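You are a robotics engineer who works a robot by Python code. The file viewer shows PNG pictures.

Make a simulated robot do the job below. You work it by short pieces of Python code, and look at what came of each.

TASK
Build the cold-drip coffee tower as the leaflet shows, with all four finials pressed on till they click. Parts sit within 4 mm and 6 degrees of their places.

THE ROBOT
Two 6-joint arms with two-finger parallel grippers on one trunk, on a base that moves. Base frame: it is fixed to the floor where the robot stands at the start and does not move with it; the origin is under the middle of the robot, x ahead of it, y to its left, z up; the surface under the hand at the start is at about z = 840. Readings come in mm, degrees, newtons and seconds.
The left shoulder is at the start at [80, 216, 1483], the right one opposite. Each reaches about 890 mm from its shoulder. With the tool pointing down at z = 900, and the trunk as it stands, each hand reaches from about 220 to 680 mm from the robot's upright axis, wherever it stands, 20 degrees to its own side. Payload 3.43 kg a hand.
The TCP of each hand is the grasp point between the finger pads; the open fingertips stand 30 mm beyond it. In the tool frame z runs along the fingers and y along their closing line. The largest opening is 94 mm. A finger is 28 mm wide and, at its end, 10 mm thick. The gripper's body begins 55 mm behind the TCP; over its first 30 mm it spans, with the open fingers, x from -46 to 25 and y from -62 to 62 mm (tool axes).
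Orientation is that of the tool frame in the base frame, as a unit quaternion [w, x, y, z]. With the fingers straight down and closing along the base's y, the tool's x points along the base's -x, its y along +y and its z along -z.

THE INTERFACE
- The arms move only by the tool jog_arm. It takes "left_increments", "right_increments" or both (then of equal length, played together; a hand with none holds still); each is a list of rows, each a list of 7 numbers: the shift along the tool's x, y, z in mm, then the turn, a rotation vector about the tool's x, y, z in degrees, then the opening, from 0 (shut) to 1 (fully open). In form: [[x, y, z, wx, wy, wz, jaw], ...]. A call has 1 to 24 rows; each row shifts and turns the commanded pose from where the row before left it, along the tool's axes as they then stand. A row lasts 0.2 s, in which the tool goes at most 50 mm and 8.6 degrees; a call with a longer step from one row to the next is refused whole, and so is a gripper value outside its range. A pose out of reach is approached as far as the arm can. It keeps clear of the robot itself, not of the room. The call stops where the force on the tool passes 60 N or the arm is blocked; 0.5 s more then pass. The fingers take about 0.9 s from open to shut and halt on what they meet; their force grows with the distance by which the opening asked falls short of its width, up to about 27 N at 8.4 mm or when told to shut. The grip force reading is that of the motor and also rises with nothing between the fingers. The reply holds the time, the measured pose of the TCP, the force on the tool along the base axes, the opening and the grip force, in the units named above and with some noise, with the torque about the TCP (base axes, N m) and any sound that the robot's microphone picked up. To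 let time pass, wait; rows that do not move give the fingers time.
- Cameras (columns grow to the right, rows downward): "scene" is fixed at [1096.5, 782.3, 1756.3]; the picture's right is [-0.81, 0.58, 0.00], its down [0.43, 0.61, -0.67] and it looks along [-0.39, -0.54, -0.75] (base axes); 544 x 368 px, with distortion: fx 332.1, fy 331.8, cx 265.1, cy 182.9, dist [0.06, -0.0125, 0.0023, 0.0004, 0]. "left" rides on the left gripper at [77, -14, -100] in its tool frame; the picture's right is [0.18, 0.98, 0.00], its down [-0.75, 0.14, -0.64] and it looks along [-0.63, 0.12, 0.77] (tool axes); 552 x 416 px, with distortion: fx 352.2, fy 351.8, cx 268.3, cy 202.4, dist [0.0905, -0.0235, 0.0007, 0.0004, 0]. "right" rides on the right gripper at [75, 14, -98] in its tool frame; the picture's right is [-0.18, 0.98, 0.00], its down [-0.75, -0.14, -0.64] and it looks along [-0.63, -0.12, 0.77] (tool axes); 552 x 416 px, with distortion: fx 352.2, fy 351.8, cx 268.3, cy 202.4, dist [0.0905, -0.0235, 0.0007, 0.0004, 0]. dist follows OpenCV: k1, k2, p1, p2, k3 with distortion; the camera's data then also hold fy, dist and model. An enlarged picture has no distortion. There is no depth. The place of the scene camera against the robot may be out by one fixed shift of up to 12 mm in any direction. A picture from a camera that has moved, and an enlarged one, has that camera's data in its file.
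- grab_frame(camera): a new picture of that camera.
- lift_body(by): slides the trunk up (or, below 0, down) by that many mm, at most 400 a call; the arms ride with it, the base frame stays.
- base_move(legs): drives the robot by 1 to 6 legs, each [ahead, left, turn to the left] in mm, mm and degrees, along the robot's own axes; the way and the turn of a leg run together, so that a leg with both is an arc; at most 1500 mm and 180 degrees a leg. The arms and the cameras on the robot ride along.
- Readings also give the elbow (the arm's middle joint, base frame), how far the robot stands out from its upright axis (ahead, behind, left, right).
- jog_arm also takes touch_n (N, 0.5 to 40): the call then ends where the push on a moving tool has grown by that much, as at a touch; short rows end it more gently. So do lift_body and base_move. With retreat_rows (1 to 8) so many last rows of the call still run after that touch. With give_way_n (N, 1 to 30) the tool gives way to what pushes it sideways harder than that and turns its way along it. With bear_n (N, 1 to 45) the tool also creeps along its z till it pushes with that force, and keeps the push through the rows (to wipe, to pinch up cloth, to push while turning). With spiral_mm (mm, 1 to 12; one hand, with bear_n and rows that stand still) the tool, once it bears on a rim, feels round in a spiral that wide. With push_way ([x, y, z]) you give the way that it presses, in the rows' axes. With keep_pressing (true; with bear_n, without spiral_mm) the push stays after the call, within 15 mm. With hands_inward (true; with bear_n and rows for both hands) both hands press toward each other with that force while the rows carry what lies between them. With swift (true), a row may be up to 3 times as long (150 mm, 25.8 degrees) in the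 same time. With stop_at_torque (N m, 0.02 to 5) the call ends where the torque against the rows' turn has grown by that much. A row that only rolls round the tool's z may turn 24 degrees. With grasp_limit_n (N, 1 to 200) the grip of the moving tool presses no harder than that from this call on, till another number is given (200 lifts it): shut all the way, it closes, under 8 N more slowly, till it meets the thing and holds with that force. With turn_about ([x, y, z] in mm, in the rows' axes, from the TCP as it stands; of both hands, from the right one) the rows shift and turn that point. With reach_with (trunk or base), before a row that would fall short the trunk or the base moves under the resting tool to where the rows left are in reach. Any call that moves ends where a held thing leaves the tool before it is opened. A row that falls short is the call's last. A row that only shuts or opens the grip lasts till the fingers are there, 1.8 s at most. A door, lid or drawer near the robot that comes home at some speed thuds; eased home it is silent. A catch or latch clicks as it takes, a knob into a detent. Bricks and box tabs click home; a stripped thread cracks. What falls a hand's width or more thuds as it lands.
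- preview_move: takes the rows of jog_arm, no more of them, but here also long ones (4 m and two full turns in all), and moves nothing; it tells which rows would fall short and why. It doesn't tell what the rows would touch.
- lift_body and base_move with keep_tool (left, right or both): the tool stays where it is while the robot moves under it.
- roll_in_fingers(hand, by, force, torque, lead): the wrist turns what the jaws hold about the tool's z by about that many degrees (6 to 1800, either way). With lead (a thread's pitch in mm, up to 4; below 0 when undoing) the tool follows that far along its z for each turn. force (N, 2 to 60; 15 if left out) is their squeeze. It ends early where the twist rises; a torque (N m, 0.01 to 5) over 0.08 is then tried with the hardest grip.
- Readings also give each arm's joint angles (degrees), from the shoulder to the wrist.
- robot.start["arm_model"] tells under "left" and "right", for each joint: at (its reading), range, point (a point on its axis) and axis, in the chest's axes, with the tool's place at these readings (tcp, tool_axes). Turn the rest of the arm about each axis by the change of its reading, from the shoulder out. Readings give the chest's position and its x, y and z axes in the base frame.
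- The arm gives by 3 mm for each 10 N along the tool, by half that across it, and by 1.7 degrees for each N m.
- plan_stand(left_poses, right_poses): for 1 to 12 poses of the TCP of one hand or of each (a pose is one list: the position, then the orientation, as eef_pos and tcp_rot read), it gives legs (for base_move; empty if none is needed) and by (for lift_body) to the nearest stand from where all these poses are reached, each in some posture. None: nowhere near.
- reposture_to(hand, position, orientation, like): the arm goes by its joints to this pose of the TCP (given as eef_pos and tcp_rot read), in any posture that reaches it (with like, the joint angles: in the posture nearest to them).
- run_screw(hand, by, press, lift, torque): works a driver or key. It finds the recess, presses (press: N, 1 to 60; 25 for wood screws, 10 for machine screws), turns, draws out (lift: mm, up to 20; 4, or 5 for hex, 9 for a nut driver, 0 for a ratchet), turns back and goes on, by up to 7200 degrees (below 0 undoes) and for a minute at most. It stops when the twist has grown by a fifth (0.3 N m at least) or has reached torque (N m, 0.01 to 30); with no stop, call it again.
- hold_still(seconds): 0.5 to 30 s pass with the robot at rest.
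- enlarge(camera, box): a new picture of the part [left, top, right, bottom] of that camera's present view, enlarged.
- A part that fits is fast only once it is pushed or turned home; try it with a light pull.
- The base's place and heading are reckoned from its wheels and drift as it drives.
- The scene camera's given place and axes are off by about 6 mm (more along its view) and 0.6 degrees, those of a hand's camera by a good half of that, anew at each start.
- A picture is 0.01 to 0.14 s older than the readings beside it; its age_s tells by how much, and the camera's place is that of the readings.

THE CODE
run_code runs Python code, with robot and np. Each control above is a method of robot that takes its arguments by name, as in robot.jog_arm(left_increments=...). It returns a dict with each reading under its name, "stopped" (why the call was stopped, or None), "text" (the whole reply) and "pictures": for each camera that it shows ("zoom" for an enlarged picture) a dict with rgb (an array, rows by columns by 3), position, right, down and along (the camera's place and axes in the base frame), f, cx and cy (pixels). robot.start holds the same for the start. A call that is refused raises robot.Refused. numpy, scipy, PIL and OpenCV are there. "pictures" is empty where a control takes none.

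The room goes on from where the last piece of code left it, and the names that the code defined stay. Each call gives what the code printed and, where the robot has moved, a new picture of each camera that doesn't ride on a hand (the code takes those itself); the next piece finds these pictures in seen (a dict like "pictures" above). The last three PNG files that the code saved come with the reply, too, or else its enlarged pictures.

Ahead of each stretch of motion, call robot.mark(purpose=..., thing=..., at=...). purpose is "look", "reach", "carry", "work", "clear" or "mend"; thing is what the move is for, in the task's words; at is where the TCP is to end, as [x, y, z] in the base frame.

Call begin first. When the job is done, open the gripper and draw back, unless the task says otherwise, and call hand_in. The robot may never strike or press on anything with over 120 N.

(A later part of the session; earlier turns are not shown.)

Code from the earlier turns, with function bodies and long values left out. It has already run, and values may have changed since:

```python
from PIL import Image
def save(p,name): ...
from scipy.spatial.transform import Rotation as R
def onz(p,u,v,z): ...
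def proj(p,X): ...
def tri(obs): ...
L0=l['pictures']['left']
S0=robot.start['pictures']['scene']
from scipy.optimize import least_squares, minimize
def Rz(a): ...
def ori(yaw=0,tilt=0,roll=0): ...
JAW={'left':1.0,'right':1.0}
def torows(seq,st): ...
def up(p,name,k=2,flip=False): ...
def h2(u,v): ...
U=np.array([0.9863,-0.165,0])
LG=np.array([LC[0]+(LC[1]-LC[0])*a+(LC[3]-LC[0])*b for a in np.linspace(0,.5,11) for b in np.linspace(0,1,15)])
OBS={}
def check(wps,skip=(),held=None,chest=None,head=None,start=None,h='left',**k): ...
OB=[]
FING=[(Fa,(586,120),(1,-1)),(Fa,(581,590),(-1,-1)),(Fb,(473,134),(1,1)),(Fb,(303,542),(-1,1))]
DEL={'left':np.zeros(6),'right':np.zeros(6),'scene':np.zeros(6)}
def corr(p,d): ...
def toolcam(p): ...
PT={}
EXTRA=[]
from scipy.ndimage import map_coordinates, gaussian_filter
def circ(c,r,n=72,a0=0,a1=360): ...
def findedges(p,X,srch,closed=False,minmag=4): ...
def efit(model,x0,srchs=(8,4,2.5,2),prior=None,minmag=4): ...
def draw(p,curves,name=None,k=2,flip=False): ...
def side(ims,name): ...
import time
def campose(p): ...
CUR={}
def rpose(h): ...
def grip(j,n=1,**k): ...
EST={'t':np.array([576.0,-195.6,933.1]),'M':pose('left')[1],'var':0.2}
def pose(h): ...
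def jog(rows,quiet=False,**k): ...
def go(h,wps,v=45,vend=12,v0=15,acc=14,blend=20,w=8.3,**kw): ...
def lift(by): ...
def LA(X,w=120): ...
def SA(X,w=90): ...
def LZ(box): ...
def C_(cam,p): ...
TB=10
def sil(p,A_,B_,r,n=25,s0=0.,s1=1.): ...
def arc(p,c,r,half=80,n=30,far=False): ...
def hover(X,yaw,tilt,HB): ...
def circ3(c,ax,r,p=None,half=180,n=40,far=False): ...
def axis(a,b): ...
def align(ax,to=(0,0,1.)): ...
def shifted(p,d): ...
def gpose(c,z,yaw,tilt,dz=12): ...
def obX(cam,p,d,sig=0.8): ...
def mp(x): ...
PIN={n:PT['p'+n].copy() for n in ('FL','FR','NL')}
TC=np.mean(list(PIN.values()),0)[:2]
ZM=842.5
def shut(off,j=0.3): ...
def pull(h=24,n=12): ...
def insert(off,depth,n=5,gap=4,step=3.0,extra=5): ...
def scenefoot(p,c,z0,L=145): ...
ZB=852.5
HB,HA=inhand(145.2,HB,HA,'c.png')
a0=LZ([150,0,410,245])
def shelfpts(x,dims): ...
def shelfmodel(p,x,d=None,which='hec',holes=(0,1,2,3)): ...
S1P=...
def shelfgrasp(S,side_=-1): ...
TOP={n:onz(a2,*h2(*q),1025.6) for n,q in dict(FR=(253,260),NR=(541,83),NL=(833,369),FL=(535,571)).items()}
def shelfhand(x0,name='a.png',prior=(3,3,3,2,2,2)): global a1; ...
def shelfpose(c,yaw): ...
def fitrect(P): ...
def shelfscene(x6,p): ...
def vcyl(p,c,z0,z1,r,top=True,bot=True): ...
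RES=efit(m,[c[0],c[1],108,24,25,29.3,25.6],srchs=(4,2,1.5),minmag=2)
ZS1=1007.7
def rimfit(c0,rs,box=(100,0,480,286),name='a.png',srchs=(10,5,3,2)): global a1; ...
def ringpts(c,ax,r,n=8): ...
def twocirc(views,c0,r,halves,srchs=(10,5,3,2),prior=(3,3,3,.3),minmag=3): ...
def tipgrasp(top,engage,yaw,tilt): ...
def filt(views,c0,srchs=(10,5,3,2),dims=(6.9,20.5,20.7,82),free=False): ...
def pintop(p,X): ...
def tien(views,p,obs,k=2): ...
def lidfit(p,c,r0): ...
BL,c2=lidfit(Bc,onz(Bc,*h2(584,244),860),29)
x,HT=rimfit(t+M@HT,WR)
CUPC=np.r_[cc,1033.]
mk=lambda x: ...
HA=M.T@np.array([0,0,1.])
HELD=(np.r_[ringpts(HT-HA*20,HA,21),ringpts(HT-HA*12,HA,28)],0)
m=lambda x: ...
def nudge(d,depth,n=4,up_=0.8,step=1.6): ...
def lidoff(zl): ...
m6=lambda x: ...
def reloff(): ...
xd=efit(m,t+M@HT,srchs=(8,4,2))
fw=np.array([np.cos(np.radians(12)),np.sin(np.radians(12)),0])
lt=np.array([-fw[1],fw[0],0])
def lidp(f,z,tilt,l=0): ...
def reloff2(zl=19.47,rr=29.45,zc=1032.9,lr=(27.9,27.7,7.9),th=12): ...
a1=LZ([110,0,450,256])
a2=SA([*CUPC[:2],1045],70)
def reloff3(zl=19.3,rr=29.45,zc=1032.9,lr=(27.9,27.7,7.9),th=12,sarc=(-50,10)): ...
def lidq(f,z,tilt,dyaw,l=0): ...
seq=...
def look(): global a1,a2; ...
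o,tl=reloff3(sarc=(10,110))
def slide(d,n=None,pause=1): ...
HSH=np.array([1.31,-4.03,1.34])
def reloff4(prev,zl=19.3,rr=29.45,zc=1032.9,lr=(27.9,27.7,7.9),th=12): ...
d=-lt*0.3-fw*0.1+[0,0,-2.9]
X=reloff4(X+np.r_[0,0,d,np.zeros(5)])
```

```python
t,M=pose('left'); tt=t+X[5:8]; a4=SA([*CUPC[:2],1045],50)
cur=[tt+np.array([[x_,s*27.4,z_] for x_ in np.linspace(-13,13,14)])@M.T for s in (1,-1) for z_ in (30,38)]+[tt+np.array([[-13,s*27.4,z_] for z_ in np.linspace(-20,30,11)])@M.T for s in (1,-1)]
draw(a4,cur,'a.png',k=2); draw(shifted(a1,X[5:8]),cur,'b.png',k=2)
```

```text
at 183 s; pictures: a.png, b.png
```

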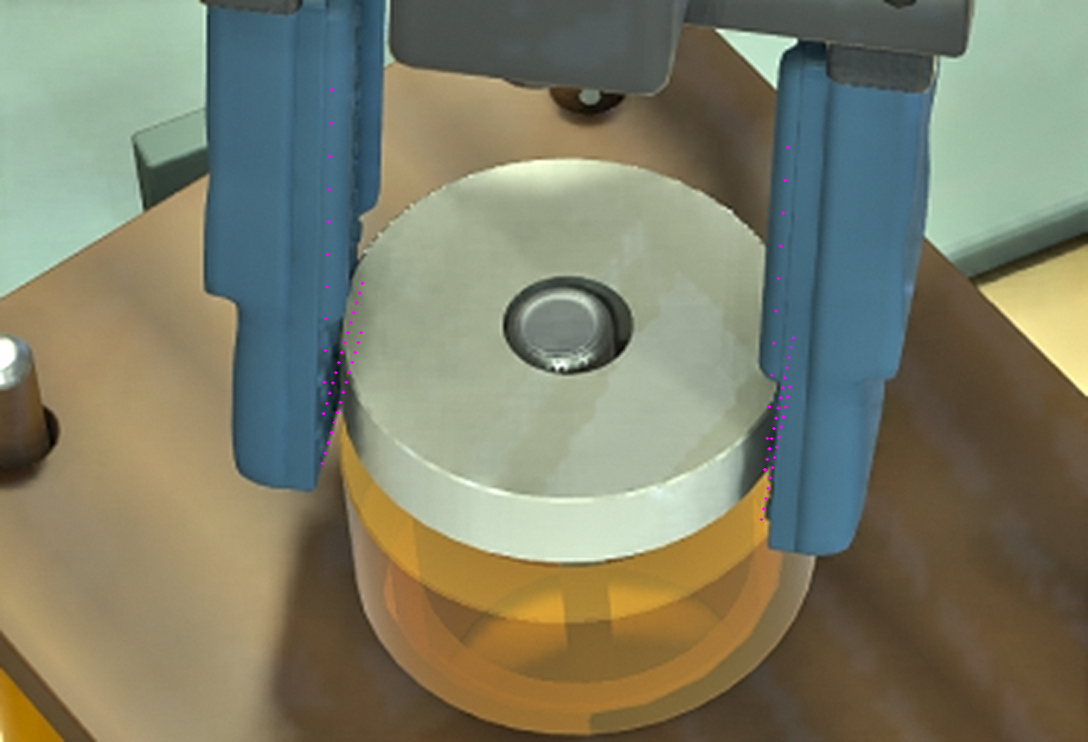

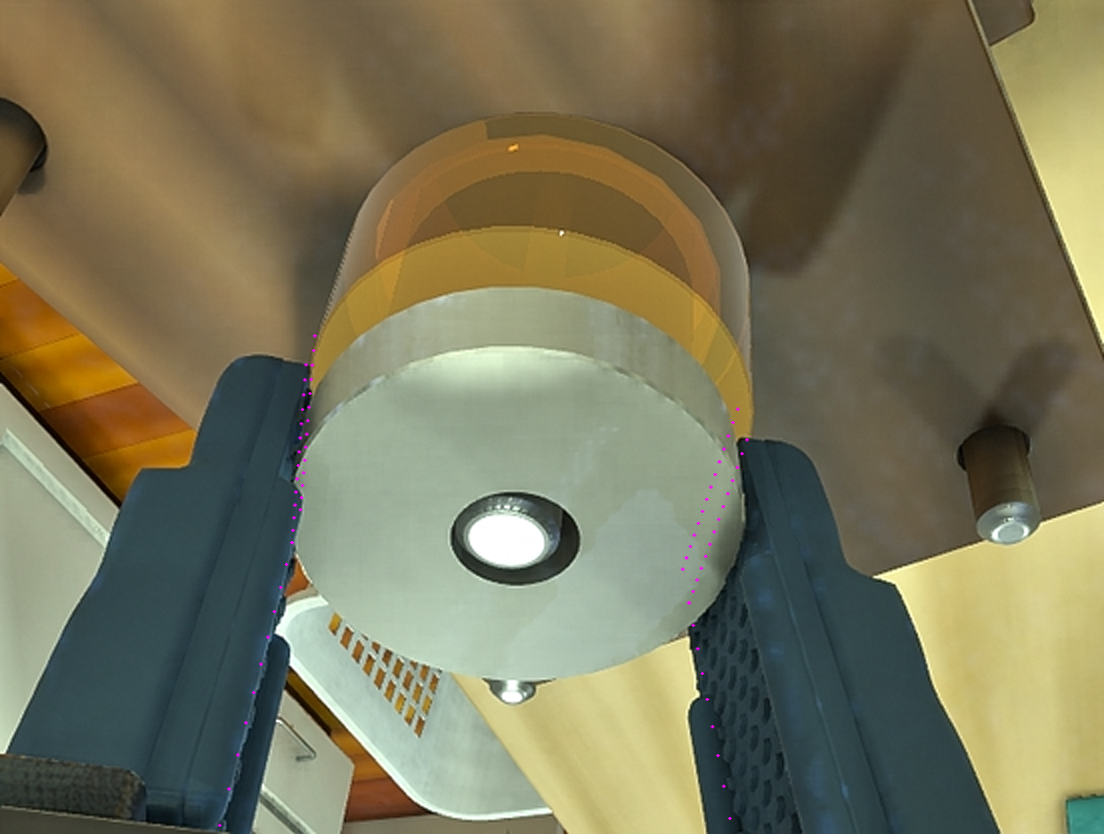

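```python
a1s=shifted(a1,X[5:8]); a1s['raw']=a1['raw']; c_=np.array([X[0],X[1],1032.9]); l_=c_+X[2:5]+axis(*X[8:10])*19.3
obX('left',a1s,dict(cupA=c_,cupB=c_-[0,0,24.7],lidA=l_),sig=0.8); obX('scene',a2,dict(cupA=c_,cupB=c_-[0,0,24.7],lidA=l_),sig=0.6)
FSC=[(a4['raw'],h2(316,490),a1['raw'],(-1,-1),54.7),(a4['raw'],h2(771,549),a1['raw'],(-1,1),54.7)]
FING2=[(p,h2(*uv),s,80.1) for p,uv,s in FING]+[(a1['raw'],h2(309,364),(1,-1),54.7),(a1['raw'],h2(738,438),(1,1),54.7)]
OLD={k:v.copy() for k,v in DEL.items()}; PT0={k:v.copy() for k,v in PT.items()}
def ba():
    names=sorted({o[3] for o in OB if sum(x[3]==o[3] for x in OB)>1})
    for n in names:
        if n not in PT: PT[n]=tri([(C_(o[0],o[2]),o[4],o[5]) for o in OB if o[3]==n])[0]
    groups={}
    for o in OB:
        if o[3] in names: groups.setdefault(id(o[2]),[]).append(o)
    key=lambda p:tuple(np.round(p['position'],1))
    poses=sorted({key(g[0][2]) for g in groups.values() if g[0][0]!='scene'}); npz=len(poses)
    def f(x,split=False):
        d=dict(left=x[:6],right=x[6:12],scene=x[12:18]); fr=x[18:21]; pe=x[23:23+6*npz].reshape(-1,6); P=dict(zip(names,x[23+6*npz:].reshape(-1,3)))
        out=[];lab=[]
        for g in groups.values():
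            dd=d[g[0][0]]
            if g[0][0]!='scene': dd=dd+pe[poses.index(key(g[0][2]))]
            X=np.array([P[o[3]] for o in g])
            if g[0][1]==0: X=X@Rz(fr[2]).T+[fr[0],fr[1],0]
            e_=(proj(corr(g[0][2],dd),X)-np.array([o[4:6] for o in g]))/np.array([[o[6]] for o in g]); out.append(e_.ravel()); lab+=[(o[0],o[3],np.round(k,1)) for o,k in zip(g,e_)]
        fp=lambda s,gap:np.array([s[0]*x[21],s[1]*(gap/2+x[22]),30])
        for p,uv,s,gap in FING2:
            e_=(proj(corr(toolcam(p),d['left']),fp(s,gap))[0]-uv)/np.array([2,4.]); out.append(e_); lab.append(('fing',s,np.round(e_,1)))
        for p,uv,hp,s,gap in FSC:
            q=corr(hp,pe[poses.index(key(hp))]); tt,Mt=campose(q)
            e_=(proj(corr(p,d['scene']),tt+Mt@fp(s,gap))[0]-uv)/2; out.append(e_); lab.append(('fsc',s,np.round(e_,1)))
        out+=[x[:3]/[3,3,8],x[3:6]/.35,x[6:9]/[3,3,8],x[9:12]/.35,x[12:15]/[7,7,12],x[15:18]/.5,fr/[4,4,.3],[(x[21]-13.7)/.7,(x[22]-1)/2],(pe/[.7,.7,.7,.1,.1,.1]).ravel()]
        for fn in EXTRA: out.append(fn(P))
        if split: return lab,pe
        return np.concatenate(out)
    x0=np.r_[DEL['left'],DEL['right'],DEL['scene'],0,0,0,13.5,.5,np.zeros(6*npz),np.concatenate([PT[n] for n in names])]
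    s=least_squares(f,x0,loss='soft_l1',f_scale=1.5,max_nfev=40); x=s.x
    DEL.update(left=x[:6],right=x[6:12],scene=x[12:18]); PT.update(zip(names,x[23+6*npz:].reshape(-1,3)))
    sd=np.sqrt(np.diag(np.linalg.inv(s.jac.T@s.jac)))
    print('left',x[:6],'sd',sd[:6],'\nscene',x[12:18],'sd',sd[12:18],'\nframe',x[18:23],'rms',np.sqrt(np.mean(s.fun**2)))
    lab,pe=f(x,True); print([l for l in lab if np.abs(l[2]).max()>2 or l[0] in('fsc','fing')]); print('pose errs max',np.abs(pe).max(0))
ba()
for n in ('pFL','pNL','d0','d3','f1','f2','s1c0'): print(n,PT[n],PT[n]-PT0[n])
```

```text
left [ 0.38 -0.93 -8.28 -0.15 -0.06  0.13] sd [0.4  0.45 1.17 0.14 0.13 0.09] 
scene [  2.78  -1.07 -17.95  -0.2   -0.15  -0.01] sd [2.18 2.4  4.15 0.13 0.12 0.11] 
frame [-2.27  1.04  0.05 13.62  0.68] rms 0.41906720960032595
[('fing', (1, -1), array([ 0.4, -0.3])), ('fing', (-1, -1), array([-0.5, -0.7])), ('fing', (1, 1), array([-0.1,  0.2])), ('fing', (-1, 1), array([0.1, 0.7])), ('fing', (1, -1), array([0.6, 0.2])), ('fing', (1, 1), array([0.7, 0. ])), ('fsc', (-1, -1), array([-0.1,  0.3])), ('fsc', (-1, 1), array([-0.6, -0.3]))]
pose errs max [0.57 0.52 0.49 0.04 0.05 0.05]
pFL [887.24 376.5  879.38] [-5.14 -1.61  6.41]
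pNL [795.87 369.71 879.36] [-4.88 -1.44  6.4 ]
d0 [554.31 179.93 971.36] [-4.58 -0.13  6.02]
d3 [528.64  17.82 971.39] [-4.86  0.43  6.02]
f1 [ 644.65 -207.61  871.69] [-5.74  1.21  6.65]
f2 [ 601.24 -286.46  871.68] [-5.77  1.67  6.66]
s1c0 [ 780.71 -200.88  880.65] [-6.22  0.92  6.61]
at 183 s; pictures: none, as the robot has not moved
```

```python
def rigid(pa,pb):
    A0=np.array([pa['right'],pa['down'],pa['along']]).T; A1=np.array([pb['right'],pb['down'],pb['along']]).T
    Rr=A1@A0.T; return Rr,pb['position']-Rr@pa['position']
WR_,WT_=rigid(corr(S0,OLD['scene']),corr(S0,DEL['scene'])); TR_,TT_=rigid(corr(toolcam(L0),OLD['left']),corr(toolcam(L0),DEL['left']))
W_=lambda X:WR_@np.array(X,float)+WT_
for n,o_ in OBS.items():
    q=W_([o_[0],o_[1],o_[4]]); dz=q[2]-o_[4]; o_[:2]=q[:2]; o_[3:]+=dz
LG=np.array([W_(x) for x in LG])
ZM=W_([620,60,ZM])[2]; ZB=W_([*TC,ZB])[2]; ZS1=W_([*TC,ZS1])[2]; TC=W_([*TC,900])[:2]
for D_ in (PIN,TOP):
    for n in D_: D_[n]=W_(D_[n])
CUPC=W_([X[0],X[1],1032.9]); RES[:2]=W_([*RES[:2],950])[:2]; BL[:3]=W_([BL[0]+1.5,BL[1]+1,861.8]); S1C=W_([*S1P[:2],874]); 
HT=TR_@HT+TT_; HA=TR_@HA; PB=HT-HA*19.3
print(ZM,ZB,ZS1,TC,CUPC,HT,TOP)
look(); xd=CUPC+[0,0,20]; ZC=CUPC[2]
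X=reloff4([*CUPC[:2],*X[2:5],0,0,0,*X[8:10]],zc=ZC)
t,M=pose('left'); print('pred',t+X[5:8]+M@PB-np.r_[X[:2],ZC])
```

```text
845.7288631373041 855.5470454091977 1010.7470203640706 [845.09 311.74] [ 843.92  312.29 1035.95] [ 2.93 -0.1  14.31] {'FR': array([ 895.25,  255.05, 1028.64]), 'NR': array([ 803.63,  248.21, 1028.68]), 'NL': array([ 794.14,  368.54, 1028.66]), 'FL': array([ 886.19,  374.94, 1028.61])}
fit [843.91 312.28   1.57   0.58   2.26  -1.16  -2.22  -0.75  -5.38  -1.06] n 428 med 0.2
fw 1.66 lt 0.24 z 2.26
pred [1.55 0.63 2.25]
at 183 s; pictures: a.png
```

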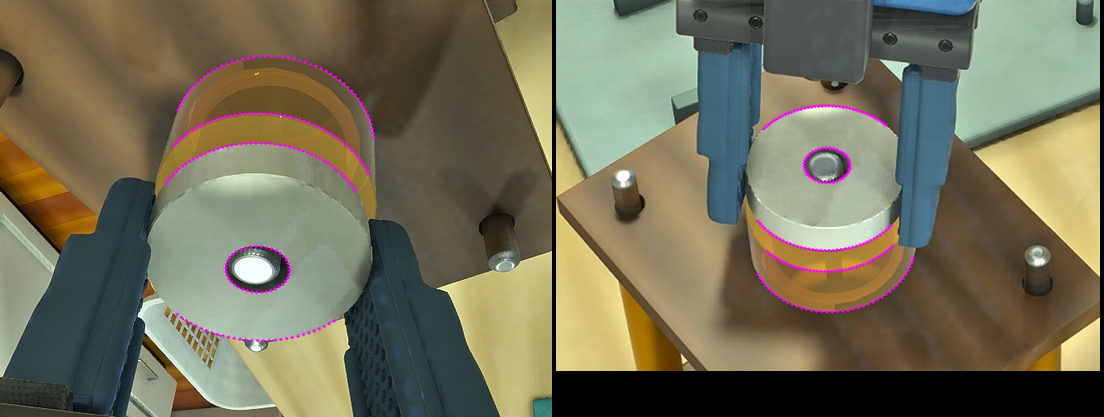

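```python
Cs=corr(S0,DEL['scene'])['position']; ns=[n for n in PT0 if n in PT and n not in('mat0',)]
Aa=np.array([W_(PT0[n])-Cs for n in ns]); Bb=np.array([PT[n]-Cs for n in ns]); k=(Aa*Bb).sum()/(Aa*Aa).sum(); print(k,np.abs(Aa*k-Bb).max(0))
K_=lambda X:Cs+k*(np.array(X,float)-Cs)
for n,o_ in OBS.items():
    q=K_([o_[0],o_[1],o_[4]]); dz=q[2]-o_[4]; o_[:2]=q[:2]; o_[3:]+=dz
LG=np.array([K_(x) for x in LG])
ZM=K_([615,60,ZM])[2]; ZB=K_([*TC,ZB])[2]; ZS1=K_([*TC,ZS1])[2]; TC=K_([*TC,900])[:2]
for D_ in (PIN,TOP):
    for n in D_: D_[n]=K_(D_[n])
CUPC=K_(CUPC); RES[:2]=K_([*RES[:2],950])[:2]; BL[:3]=K_(BL[:3]); S1C=K_(S1C); ZC=CUPC[2]
print(ZM,ZB,ZS1,TC,CUPC,TOP,PT['cupA'])
X=reloff4([*CUPC[:2],*X[2:5],0,0,0,*X[8:10]],zc=ZC)
```

```text
0.9963061652816549 [0.18 0.21 0.28]
849.1444986683708 858.9264141977176 1013.5531060968159 [846.04 313.51] [ 844.87  314.07 1038.66] {'FR': array([ 896.01,  257.04, 1031.38]), 'NR': array([ 804.73,  250.22, 1031.42]), 'NL': array([ 795.27,  370.11, 1031.4 ]), 'FL': array([ 886.98,  376.48, 1031.35])} [ 844.58  313.58 1037.89]
fit [844.78 313.92   1.67   0.73   2.15  -0.3   -0.59   1.97  -5.5   -1.27] n 428 med 0.23
fw 1.79 lt 0.37 z 2.15
at 183 s; pictures: a.png
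```

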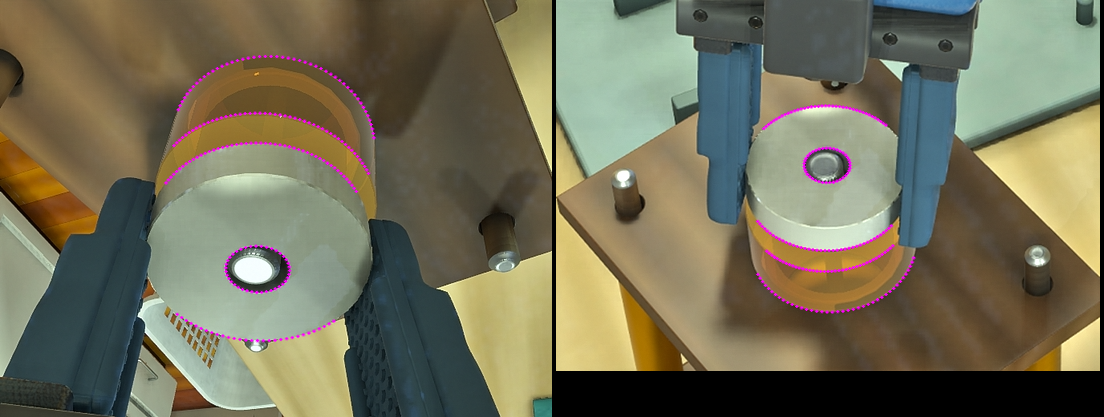

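```python
t,M=pose('left'); o=X[2:5].copy(); tl=X[8:10].copy(); CC=t+M@PB-o+[0,0,1.3]
lv=R.from_matrix(align(axis(*tl))).as_rotvec()
def lq(s,z): 
    Mt=R.from_rotvec(lv*s).as_matrix()@M; return CC+o*[1,1,0]*(1-s)+[0,0,z]-Mt@PB,Mt,0.0
seq=[lq(0.1,3.0),lq(0.35,3.2),lq(0.65,2.8),lq(0.9,2.2),lq(1,1.6),lq(1,1.1),lq(1,1.1)]
r=jog(torows(seq,(t,M))); time.sleep(0.5); look(); X=reloff4([*X[:2],0,0,1.1,*(X[5:8]*.5),0,0],zc=ZC)
```

```text
t 184.6 est [ 845.49  315.02 1073.3 ] inn [0.88 0.64 0.74] F [-0.9, -0.3, -0.5] T [0.02, 0.01, 0.03] gap 54.7 gf 27.2 ch 1478.1 | stop:  []
fit [844.8  313.94   0.11   0.01   1.3   -0.4   -0.63   0.67  -0.04   0.24] n 428 med 0.2
fw 0.11 lt -0.02 z 1.30
at 185 s; pictures: scene, a.png
```

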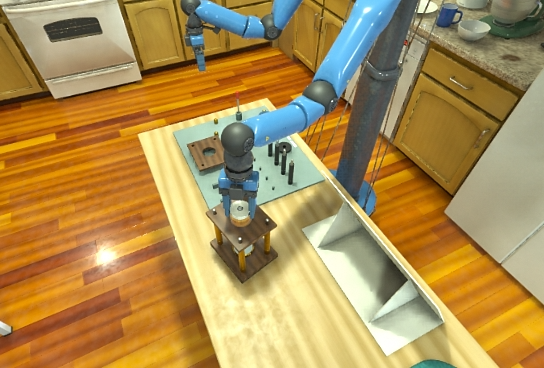

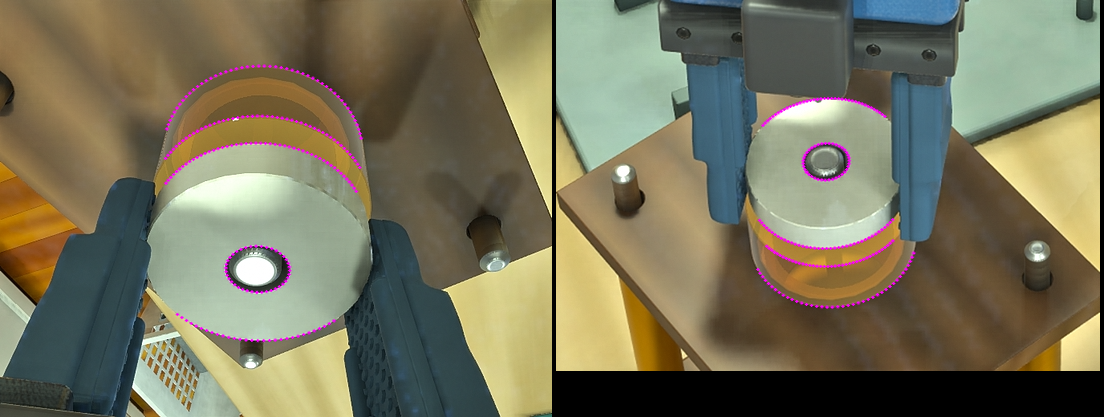

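```python
robot.mark(purpose='carry',thing='white lid',at=EST['t'].tolist())
r=grip(0.66); time.sleep(0.3); look(); side([a1['rgb'],a2['rgb']],'b.png')
X2=reloff4([*X[:2],0,0,-7.3,*X[5:8],0,0],zc=ZC)
```

```text
t 185.6 est [ 845.59  315.15 1073.26] inn [ 0.47  0.58 -0.16] F [0.7, -0.8, -0.4] T [-0.03, 0.02, -0.04] gap 62.4 gf 0.0 ch 1478.1 | stop:  ['left_mean force: [-0.03, 0.17, -0.4]']
fit [843.85 312.05   0.88   0.44  -8.51  -0.78  -2.26  -0.91  -0.21  -0.1 ] n 377 med 0.2
fw 0.95 lt 0.25 z -8.51
at 186 s; pictures: scene, b.png, a.png
```

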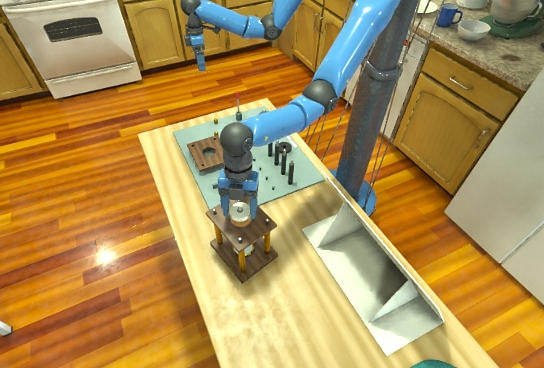

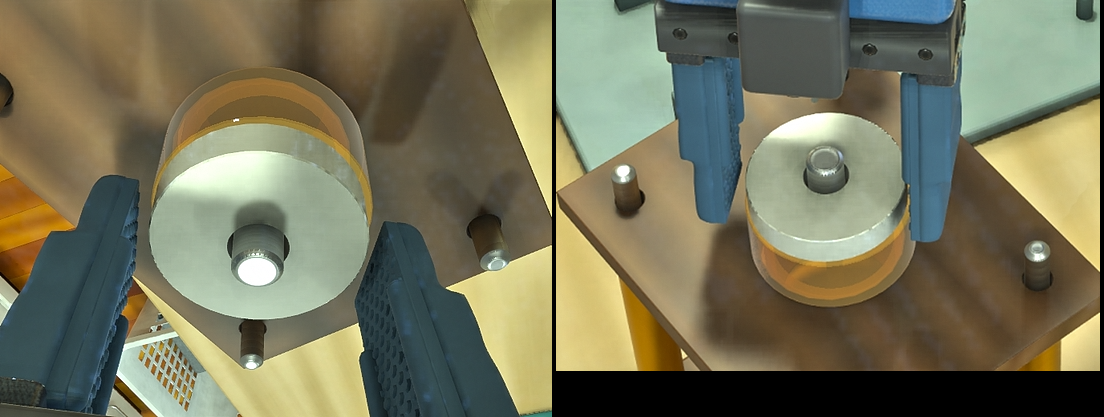

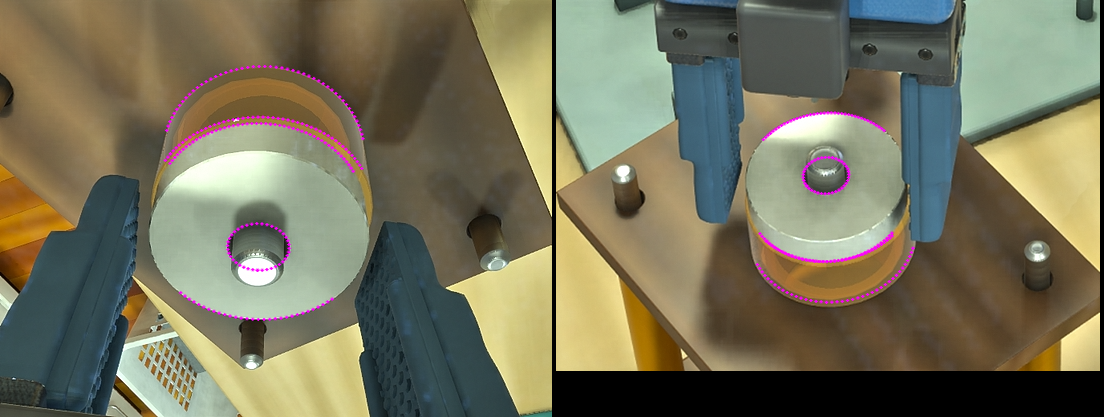

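```python
robot.mark(purpose='clear',thing='white lid',at=(EST['t']+[0,0,45]).tolist())
r=lift(26)
OBS['cupT'][:2]=CUPC[:2]; OBS['cupT'][4]=1051; OBS['knob'][:2]=CUPC[:2]; OBS['knob'][4]=1061
DK=[PT[f'd{i}'].copy() for i in range(4)]; LD=99.9; RP=8.87; print(DK)
def standing(c,L,name='a.png'):
    global a1
    a1=LZ([150,0,410,245]); t,M=pose('left')
    def mp(x):
        b=np.array([x[0],x[1],x[2]]); tp=b+[0,0,L]
        return sil(a1,b,tp,RP,40,0.02,0.95)+[arc(a1,tp,RP,130),arc(a1,b,RP),arc(a1,b+[0,0,x[3]],RP)]
    x=efit(mp,[c[0],c[1],ZM,21.0],srchs=(14,8,4,2),prior=[3,3,1.5,1.5],minmag=2.5)
    draw(a1,[X for p,X in mp(x)],name,k=1)
    off=M.T@(np.array([x[0],x[1],t[2]-12])-t); print('off',off,'vs known',x[:2]-c[:2]); return x,off
t,M=pose('left'); G,Mg=gpose(DK[0],940,-9,TB); print(G)
W=[(t+[-5,-3,14],M,0.66),([740,255,1095],ori(20,TB),0.55),(G+U*75+[0,0,35],Mg,0.45),(G+U*28+[0,0,3],Mg,0.45),(G,Mg,0.45)]
check(W,skip=('d0',),blend=16)
robot.mark(purpose='reach',thing='dark post',at=G.tolist())
r=go('left',W,vend=8,blend=16); time.sleep(0.5)
x,off=standing(DK[0],LD)
a2=SA([*TC,1020],90); up(a2,'b.png')
```

```text
t 186.6 est [ 845.94  315.42 1098.25] inn None F [-0.1, -0.2, -0.1] T [0.02, -0.03, -0.02] gap 62.4 gf 0.2 ch 1503.7 | stop:  []
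[array([554.31, 179.93, 971.36]), array([545.84, 126.03, 971.36]), array([537.12,  71.8 , 971.37]), array([528.64,  17.82, 971.39])]
[552.22 180.26 940.  ]
rows 12 ikerr 0.0 {'arm': (67, 'd1', 10), 'body': (22, 'd1', 10), 'cam': (54, 'd1', 9), 'fing': (6, 'd1', 10)} J4 69.0 111.0 J6min -108.0 qend [ 21.82 -15.05   0.   111.25   1.94 -86.39 -11.18]
t 189.6 est [552.29 178.52 939.87] inn [ 0.1  -2.45 -0.19] F [0.3, 0.3, 0.2] T [0.03, 0.01, 0.02] gap 42.2 gf 0.0 ch 1503.7 | stop:  []
fit [554.68 181.62 849.21  21.44] n 171 med 0.14
off [ 0.29  3.44 12.14] vs known [0.37 1.69]
at 190 s; pictures: scene, a.png, b.png
```

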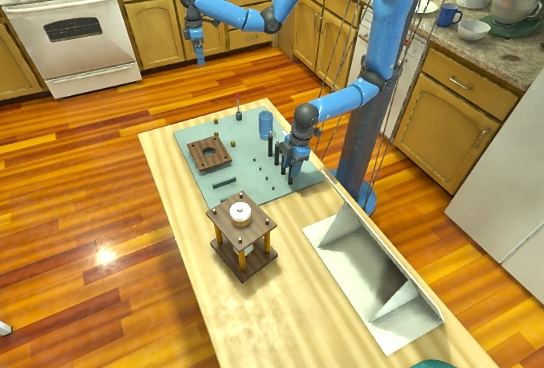

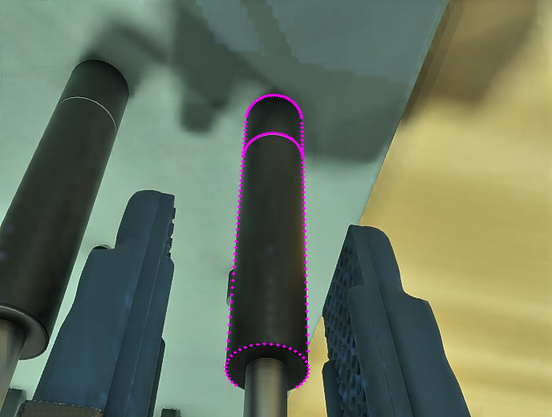

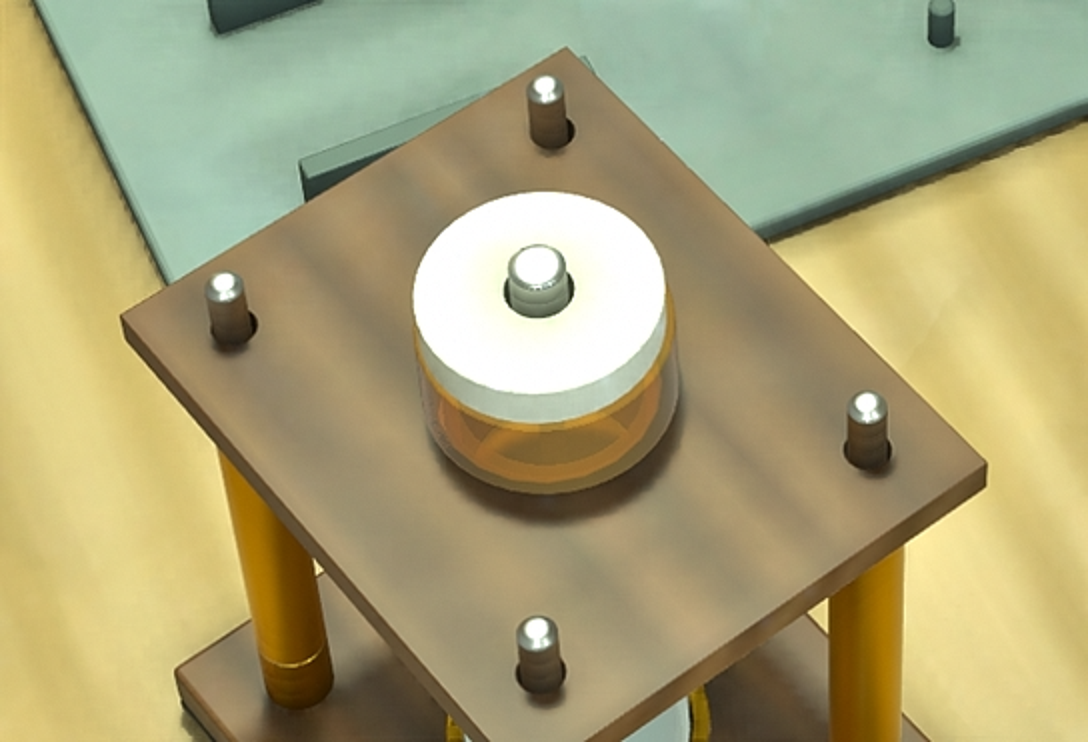

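```python
for n,q in dict(FR=(225,282),NR=(545,85),NL=(867,403),FL=(537,628)).items():
    p_=onz(a2,*h2(*q),1031.4); print(n,p_-TOP[n]); TOP[n]=p_
def inhand(L,HB,HA,name='a.png'):
    a=LZ([150,0,410,245]); t,M=pose('left')
    def mp(x):
        b=x[:3]; ax=axis(*x[3:5]); tp=b+ax*L
        return sil(a,b,tp,RP,50,0.02,0.6)+[circ3(tp,ax,RP,a,55),circ3(b,ax,RP,a,80),circ3(b+ax*21.5,ax,RP,a,80)]
    ax=M@HA; x0=[*(t+M@HB),np.degrees(np.arctan2(ax[0],ax[2])),np.degrees(np.arctan2(ax[1],ax[2]))]
    x=efit(mp,x0,srchs=(8,5,3,2),prior=[3,3,1,1.5,1.5],minmag=2.5); draw(a,[X for p,X in mp(x)],name,k=1)
    hb,ha=M.T@(x[:3]-t),M.T@axis(*x[3:5]); print('HB',hb,'change',hb-HB); return hb,ha
def takepost(name,x,off,L,target,yaw,zseat,what):
    global HB,HA,HELD
    r=shut(off); t,M=pose('left'); HB=M.T@(x[:3]-t); HB[1]=0; HA=M.T@np.array([0,0,1.])
    robot.mark(purpose='carry',thing=what,at=(hover([*target[:2],zseat],yaw,TB,HB)[0]).tolist())
    r=pull(24,n=5); assert not r['stopped']; OBS.pop(name); HB,HA=inhand(L,HB,HA,'c.png')
    HELD=(np.array([HB+HA*s for s in np.linspace(9,L+15,12)]),9)
takepost('d0',x,off,LD,TOP['FL'],17,ZS1,'dark post')
```

```text
FR [-0.21 -0.04  0.02]
NR [-0.27 -0.21 -0.02]
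NL [ 0.3 -0.4  0. ]
FL [ 0.17 -0.07  0.05]
t 190.7 est [553.16 182.11 939.98] inn [1.48 0.32 0.4 ] F [0.1, 0.1, 0.7] T [-0.01, -0.04, 0.02] gap 17.1 gf 27.5 ch 1503.7 | stop:  []
t 192.3 est [553.3  181.95 963.95] inn [ 0.4  -0.48 -0.08] F [0.2, -0.5, -1.1] T [0.02, -0.03, -0.01] gap 17.1 gf 26.6 ch 1503.7 | stop:  []
fit [554.3  181.25 873.45  -0.04   0.21] n 208 med 0.07
HB [15.07 -0.41 89.24] change [ 0.43 -0.41 -0.35]
at 192 s; pictures: scene, c.png
```

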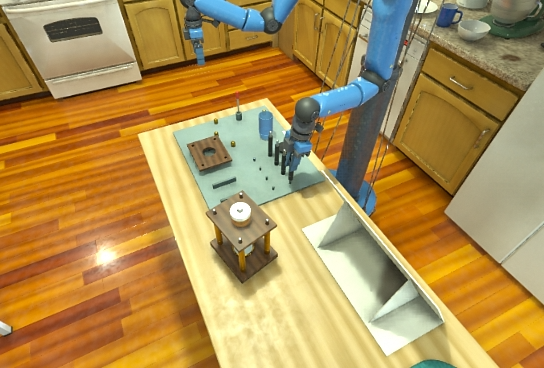

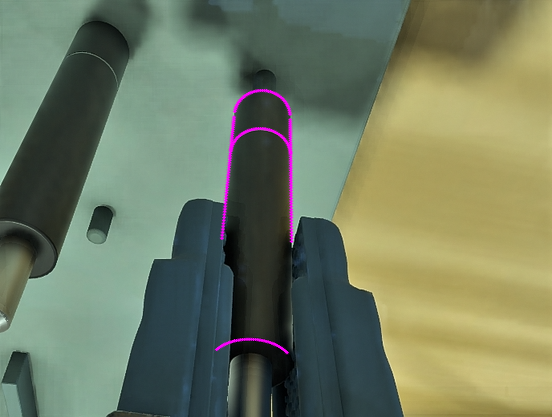

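```python
for n in TOP: OBS[n][:2]=TOP[n][:2]; OBS[n][2]=5; OBS[n][4]=1032
t,M=pose('left'); H,Mh=hover(TOP['FL']+[-8,14,13],17,TB,HB)
W=[(t+[5,3,25],M),([650,255,1085],ori(6,TB)),([745,345,1145],ori(16,TB)),([815,380,1146],Mh),(H,Mh)]
check(W,held=HELD,blend=16)
r=go('left',W,vend=7,blend=16); time.sleep(0.8)
def look3(pin):
    global a0,a1,a2
    t,M=pose('left'); a0=LZ([150,0,410,245]); a1=LA((pin+t+M@HB)/2,140); a2=SA(pin+[0,0,25],70); up(a1,'a.png'); up(a2,'b.png')
look3(TOP['FL'])
```

```text
rows 13 ikerr 0.0 {'arm': (104, 'd1', 0), 'body': (58, 'leaflet', 4), 'cam': (96, 'd1', 0), 'fing': (31, 'd1', 0), 'held': (15, 'FL', 12)} J4 51.0 119.0 J6min -115.0 qend [ 38.75  51.06   0.    51.29   0.37 -92.36  -2.11]
t 195.3 est [ 878.27  391.85 1134.57] inn [-0.21  1.94 -0.53] F [0.0, -0.5, -1.2] T [-0.01, 0.01, 0.0] gap 17.1 gf 27.3 ch 1503.7 | stop:  []
at 195 s; pictures: scene, a.png, b.png
```

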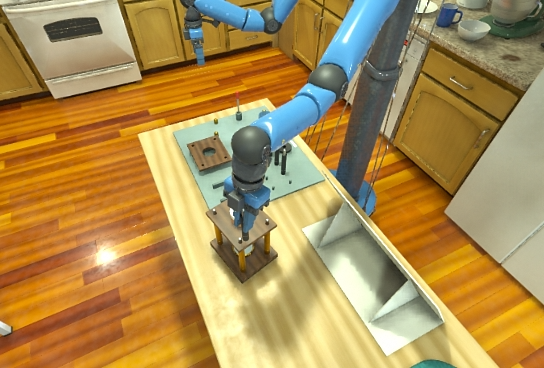

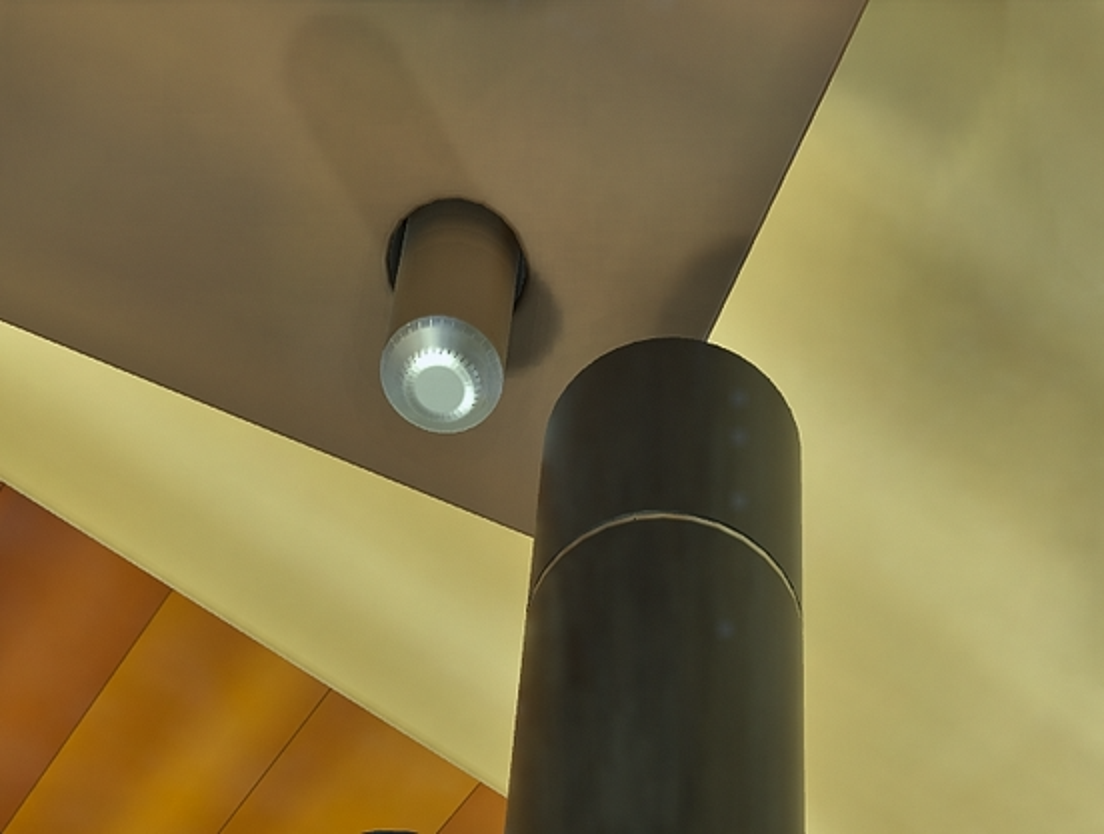

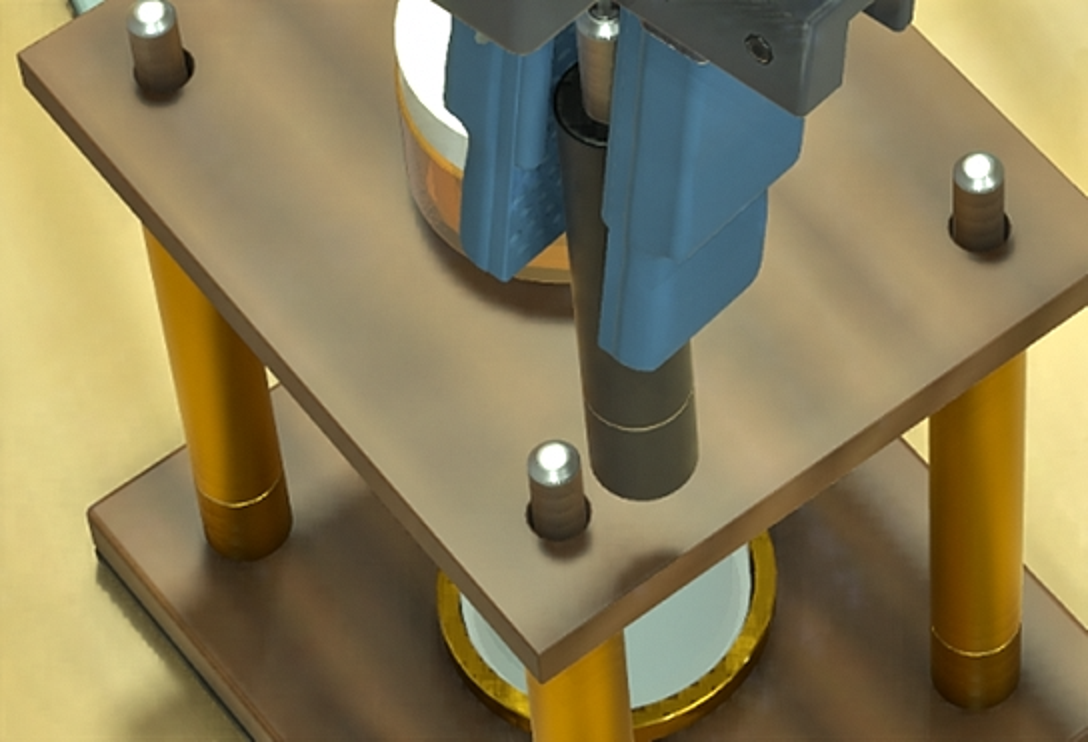

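```python
def pinhand(p,pin):
    m=lambda x:[(p,circ([*x,pin[2]-2.3],4.42,48))]
    best=None
    findedges(p,circ(pin,3),2)
    for dx in np.arange(-3,3.1,0.3):
        for dy in np.arange(-3,3.1,0.3):
            c=np.array([pin[0]+dx,pin[1]+dy,pin[2]-2.3]); 
            def mean(r): 
                uv=proj(p,circ(c,r,32)); return map_coordinates(p['_g'].mean(2) if '_m' not in p else p['_m'],[uv[:,1],uv[:,0]],order=1,mode='nearest')
            if '_m' not in p: p['_m']=p['_g'].mean(2)
            s=np.minimum(np.abs(mean(4.1)-mean(4.75)),35).mean()+0.3*np.minimum(mean(1.5).mean()-100,50)
            if best is None or s>best[0]: best=(s,c[:2])
    x=efit(m,best[1],srchs=(4,2.5,2)); return np.r_[x,pin[2]],m(x)
def aligned(pin,L,scenepin=True):
    t,M=pose('left'); b=t+M@HB; ax=M@HA
    ph,c0=pinhand(a1,pin); dd=pin-ph
    def mp(x):
        d=dd+np.array([0,0,x[5]])+(pin-a1['position'])*[1,1,0]*x[5]/(a1['position'][2]-pin[2])*-1
        p1=shifted(a1,d); p0=shifted(a0,d); c=x[:3]; A_=axis(*x[3:5]); tp=c+A_*L
        o=sil(p0,c,tp,RP,30,0.02,0.6)+[circ3(tp,A_,RP,p0,55)]
        for p in (p1,a2): o+=sil(p,c,tp,RP,24,0.02,0.4)+[circ3(c,A_,RP,p,80),circ3(c+A_*21.5,A_,RP,p,80)]
        return o
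    findedges(a0,circ(b,3),2)
    x=efit(mp,[*(b+dd),np.degrees(np.arctan2(ax[0],ax[2])),np.degrees(np.arctan2(ax[1],ax[2])),0],srchs=(10,6,3,2),prior=[2,2,2,.5,.5,.8],minmag=2.5)
    c=mp(x); side([draw(a1,[X for p,X in c0]+[X-(p['position']-a1['position']) for p,X in c if p['f']==a1['f']],k=1),draw(a2,[X for p,X in c if p is a2]+[circ(pin,2.1,16)],k=1)],'c.png')
    off=pin-x[:3]; print('tie',dd,'foot-pred',x[:3]-b-dd,'off',off); EST['t']+=dd; return off,np.linalg.norm(x[:3]-b-dd)
off,e_=aligned(TOP['FL'],LD)
```

```text
fit [888.67 377.15] n 48 med 0.67
fit [ 878.19  390.98 1042.75    0.12    0.18   -1.86] n 342 med 0.26
tie [-1.52 -0.74  0.  ] foot-pred [ 0.83  0.34 -1.31] off [  8.96 -14.57 -11.35]
at 195 s; pictures: c.png
```

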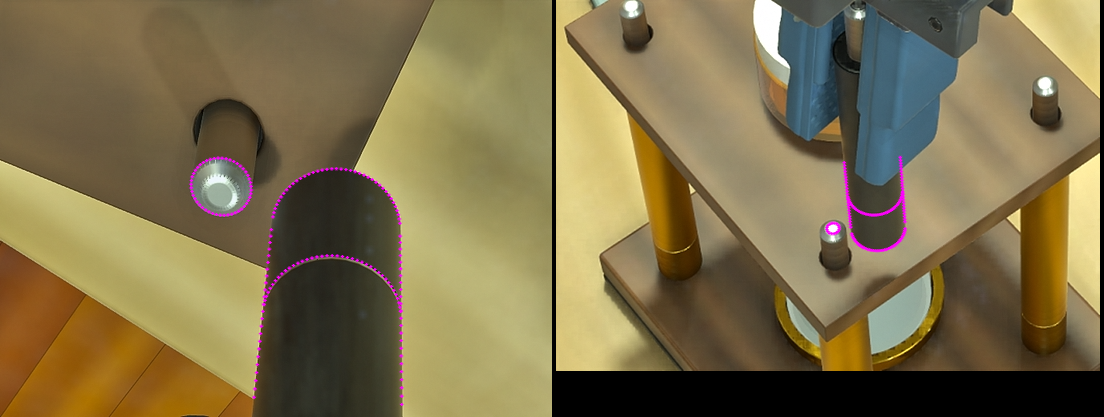

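```python
r=insert(off+[-0.2,0,0],18,n=4,extra=5)
a1=LA(TOP['FL'],140); a2=SA(TOP['FL']+[0,0,10],70); side([a1['rgb'],a2['rgb']],'a.png'); scenefoot(a2,TOP['FL'],ZS1,LD)
```

```text
t 199.0 est [ 887.8   377.24 1105.07] inn None F [0.2, -0.6, 0.7] T [-0.04, 0.04, -0.01] gap 17.1 gf 27.4 ch 1503.7 | stop: stopped in row 15 (left hand): the force on the tool changed by as much as was asked []
past the top by 18.1 of 18
fit [   1.4     0.   1013.64] n 66 med 0.16
at 199 s; pictures: scene, a.png
```

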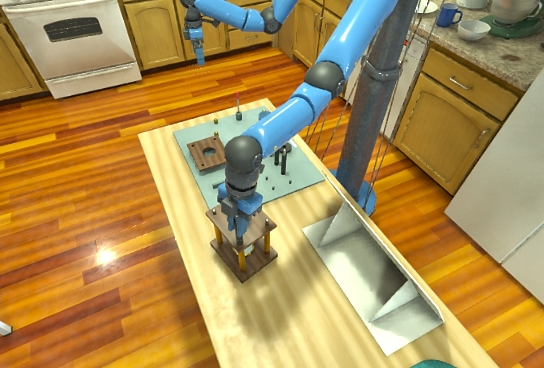

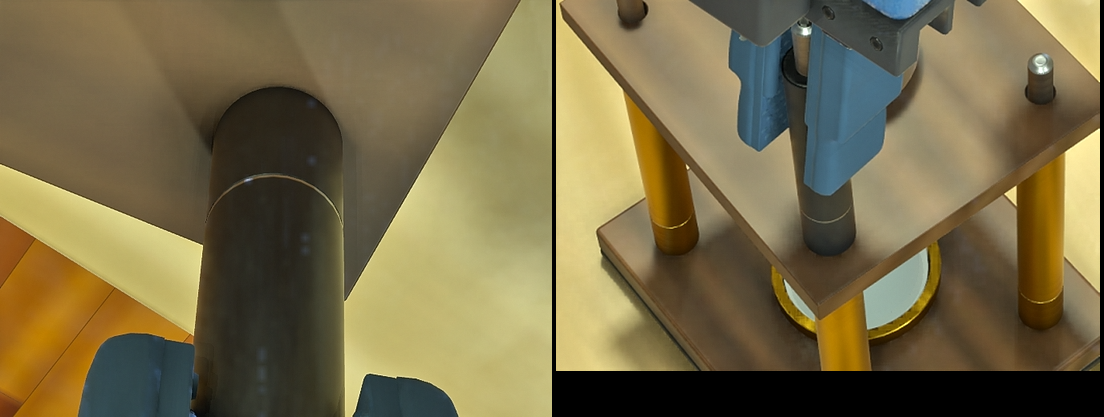

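```python
def fwd(M):
    f=M@np.array([-1,0,0.]); f[2]=0; return f/np.linalg.norm(f)
def nextpost(placed,i,via,yaw=-9):
    t,M=pose('left')
    robot.mark(purpose='clear',thing='dark post',at=(t-fwd(M)*48+[0,0,8]).tolist())
    r=grip(0.45); OBS[placed+'d']=np.array([*TOP[placed][:2],9,1013,1137.]); t,M=pose('left')
    G,Mg=gpose(DK[i],940,yaw,TB)
    W=[(t-fwd(M)*50+[0,0,10],M,0.45)]+via+[(G+U*75+[0,0,35],Mg,0.45),(G+U*28+[0,0,3],Mg,0.45),(G,Mg,0.45)]
    check(W,skip=(f'd{i}',),blend=16)
    robot.mark(purpose='reach',thing='dark post',at=G.tolist())
    r=go('left',W,vend=8,blend=16); time.sleep(0.5)
    x,off=standing(DK[i],LD); return x,off+[0,0.4,0]
x,off=nextpost('FL',1,[([735,290,1100],ori(8,TB))])
a2=SA([*TC,1050],100); save(a2,'b.png')
def pinscene(p,pin):
    m=lambda x:sil(p,[*x,pin[2]-12],[*x,pin[2]-2.6],4.42,10)+[arc(p,[*x,pin[2]-2.3],4.42,80,20,far=True),arc(p,[*x,pin[2]-2.3],4.42,80,20)]
    x=efit(m,pin[:2],srchs=(4,2,1.5),minmag=2.5); return np.r_[x,pin[2]]
for n in ('FR','NR','NL'): print(n,pinscene(a2,TOP[n])-TOP[n])
```

```text
t 199.7 est [ 887.83  377.91 1104.85] inn [ 0.06  1.34 -0.45] F [0.2, -0.5, -0.2] T [0.0, 0.01, -0.01] gap 42.1 gf 0.0 ch 1503.7 | stop:  ['left_mean force: [0.13, -0.06, 0.3]']
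rows 14 ikerr 0.0 {'arm': (62, 'FLd', 0), 'body': (22, 'd2', 12), 'cam': (54, 'd2', 11), 'fing': (7, 'd2', 13)} J4 52.0 112.0 J6min -109.0 qend [  9.76 -15.81   0.   111.87  -0.15 -86.06   0.84]
t 203.2 est [543.86 125.66 939.43] inn [ 0.16 -1.06 -0.86] F [0.2, -0.1, 0.3] T [0.0, 0.0, 0.01] gap 42.1 gf 0.2 ch 1503.7 | stop:  []
fit [546.2  126.81 850.4   21.43] n 168 med 0.15
off [ 0.    1.48 12.19] vs known [0.36 0.78]
fit [896.01 256.06] n 51 med 0.27
FR [ 0.22 -0.94  0.  ]
fit [804.19 249.28] n 53 med 0.29
NR [-0.27 -0.74  0.  ]
fit [795.1  369.13] n 52 med 0.23
NL [-0.47 -0.58  0.  ]
at 203 s; pictures: scene, a.png, b.png
```

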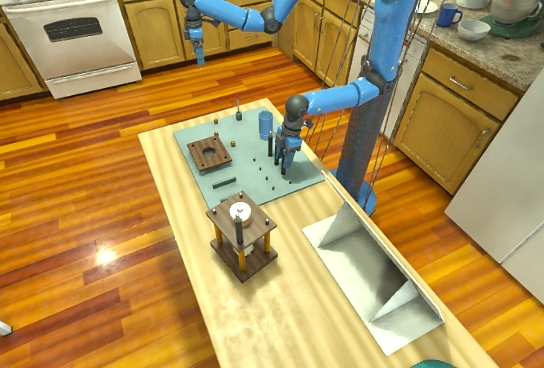

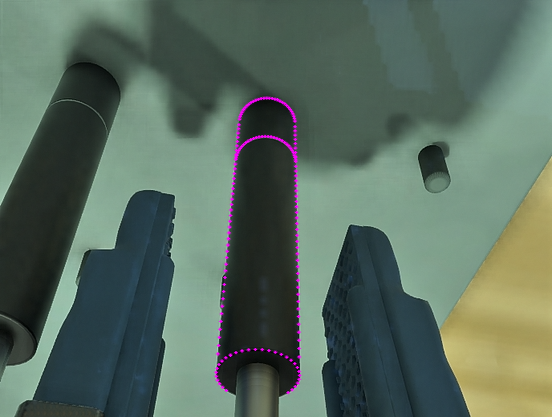

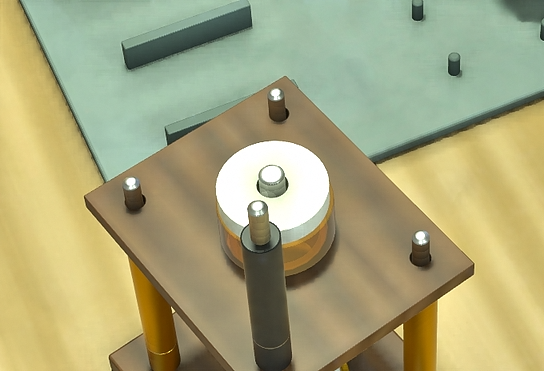

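```python
takepost('d1',x,off,LD,TOP['FR'],7,ZS1,'dark post')
side([np.array(Image.open('c.png'))],'d.png')
t,M=pose('left'); H,Mh=hover(TOP['FR']+[-4,-16,13],7,TB,HB)
W=[(t+[5,3,25],M),([650,165,1085],ori(0,TB)),([745,205,1143],ori(5,TB)),([825,225,1144],Mh),(H,Mh)]
check(W,held=HELD,blend=16)
```

```text
t 204.7 est [544.39 127.35 938.9 ] inn [ 0.6  -0.43 -1.32] F [1.0, 0.7, -0.6] T [0.02, 0.0, 0.0] gap 17.1 gf 27.3 ch 1503.7 | stop:  []
t 206.4 est [544.15 127.03 962.62] inn [-0.73 -0.98 -0.88] F [-0.3, 0.4, -0.7] T [0.02, 0.03, -0.03] gap 17.1 gf 27.0 ch 1503.7 | stop:  []
fit [545.53 126.65 874.63  -0.15  -0.  ] n 208 med 0.09
HB [13.98 -0.25 86.89] change [ 0.32 -0.25 -0.58]
rows 13 ikerr 4.2 {'arm': (101, 'd2', 0), 'body': (57, 'd2', 0), 'cam': (95, 'd2', 0), 'fing': (31, 'd2', 0), 'held': (15, 'FR', 12)} J4 60.0 120.0 J6min -115.0 qend [ 25.41  46.3    0.    60.05  -0.21 -96.36   1.15]
at 206 s; pictures: scene, c.png, d.png
```

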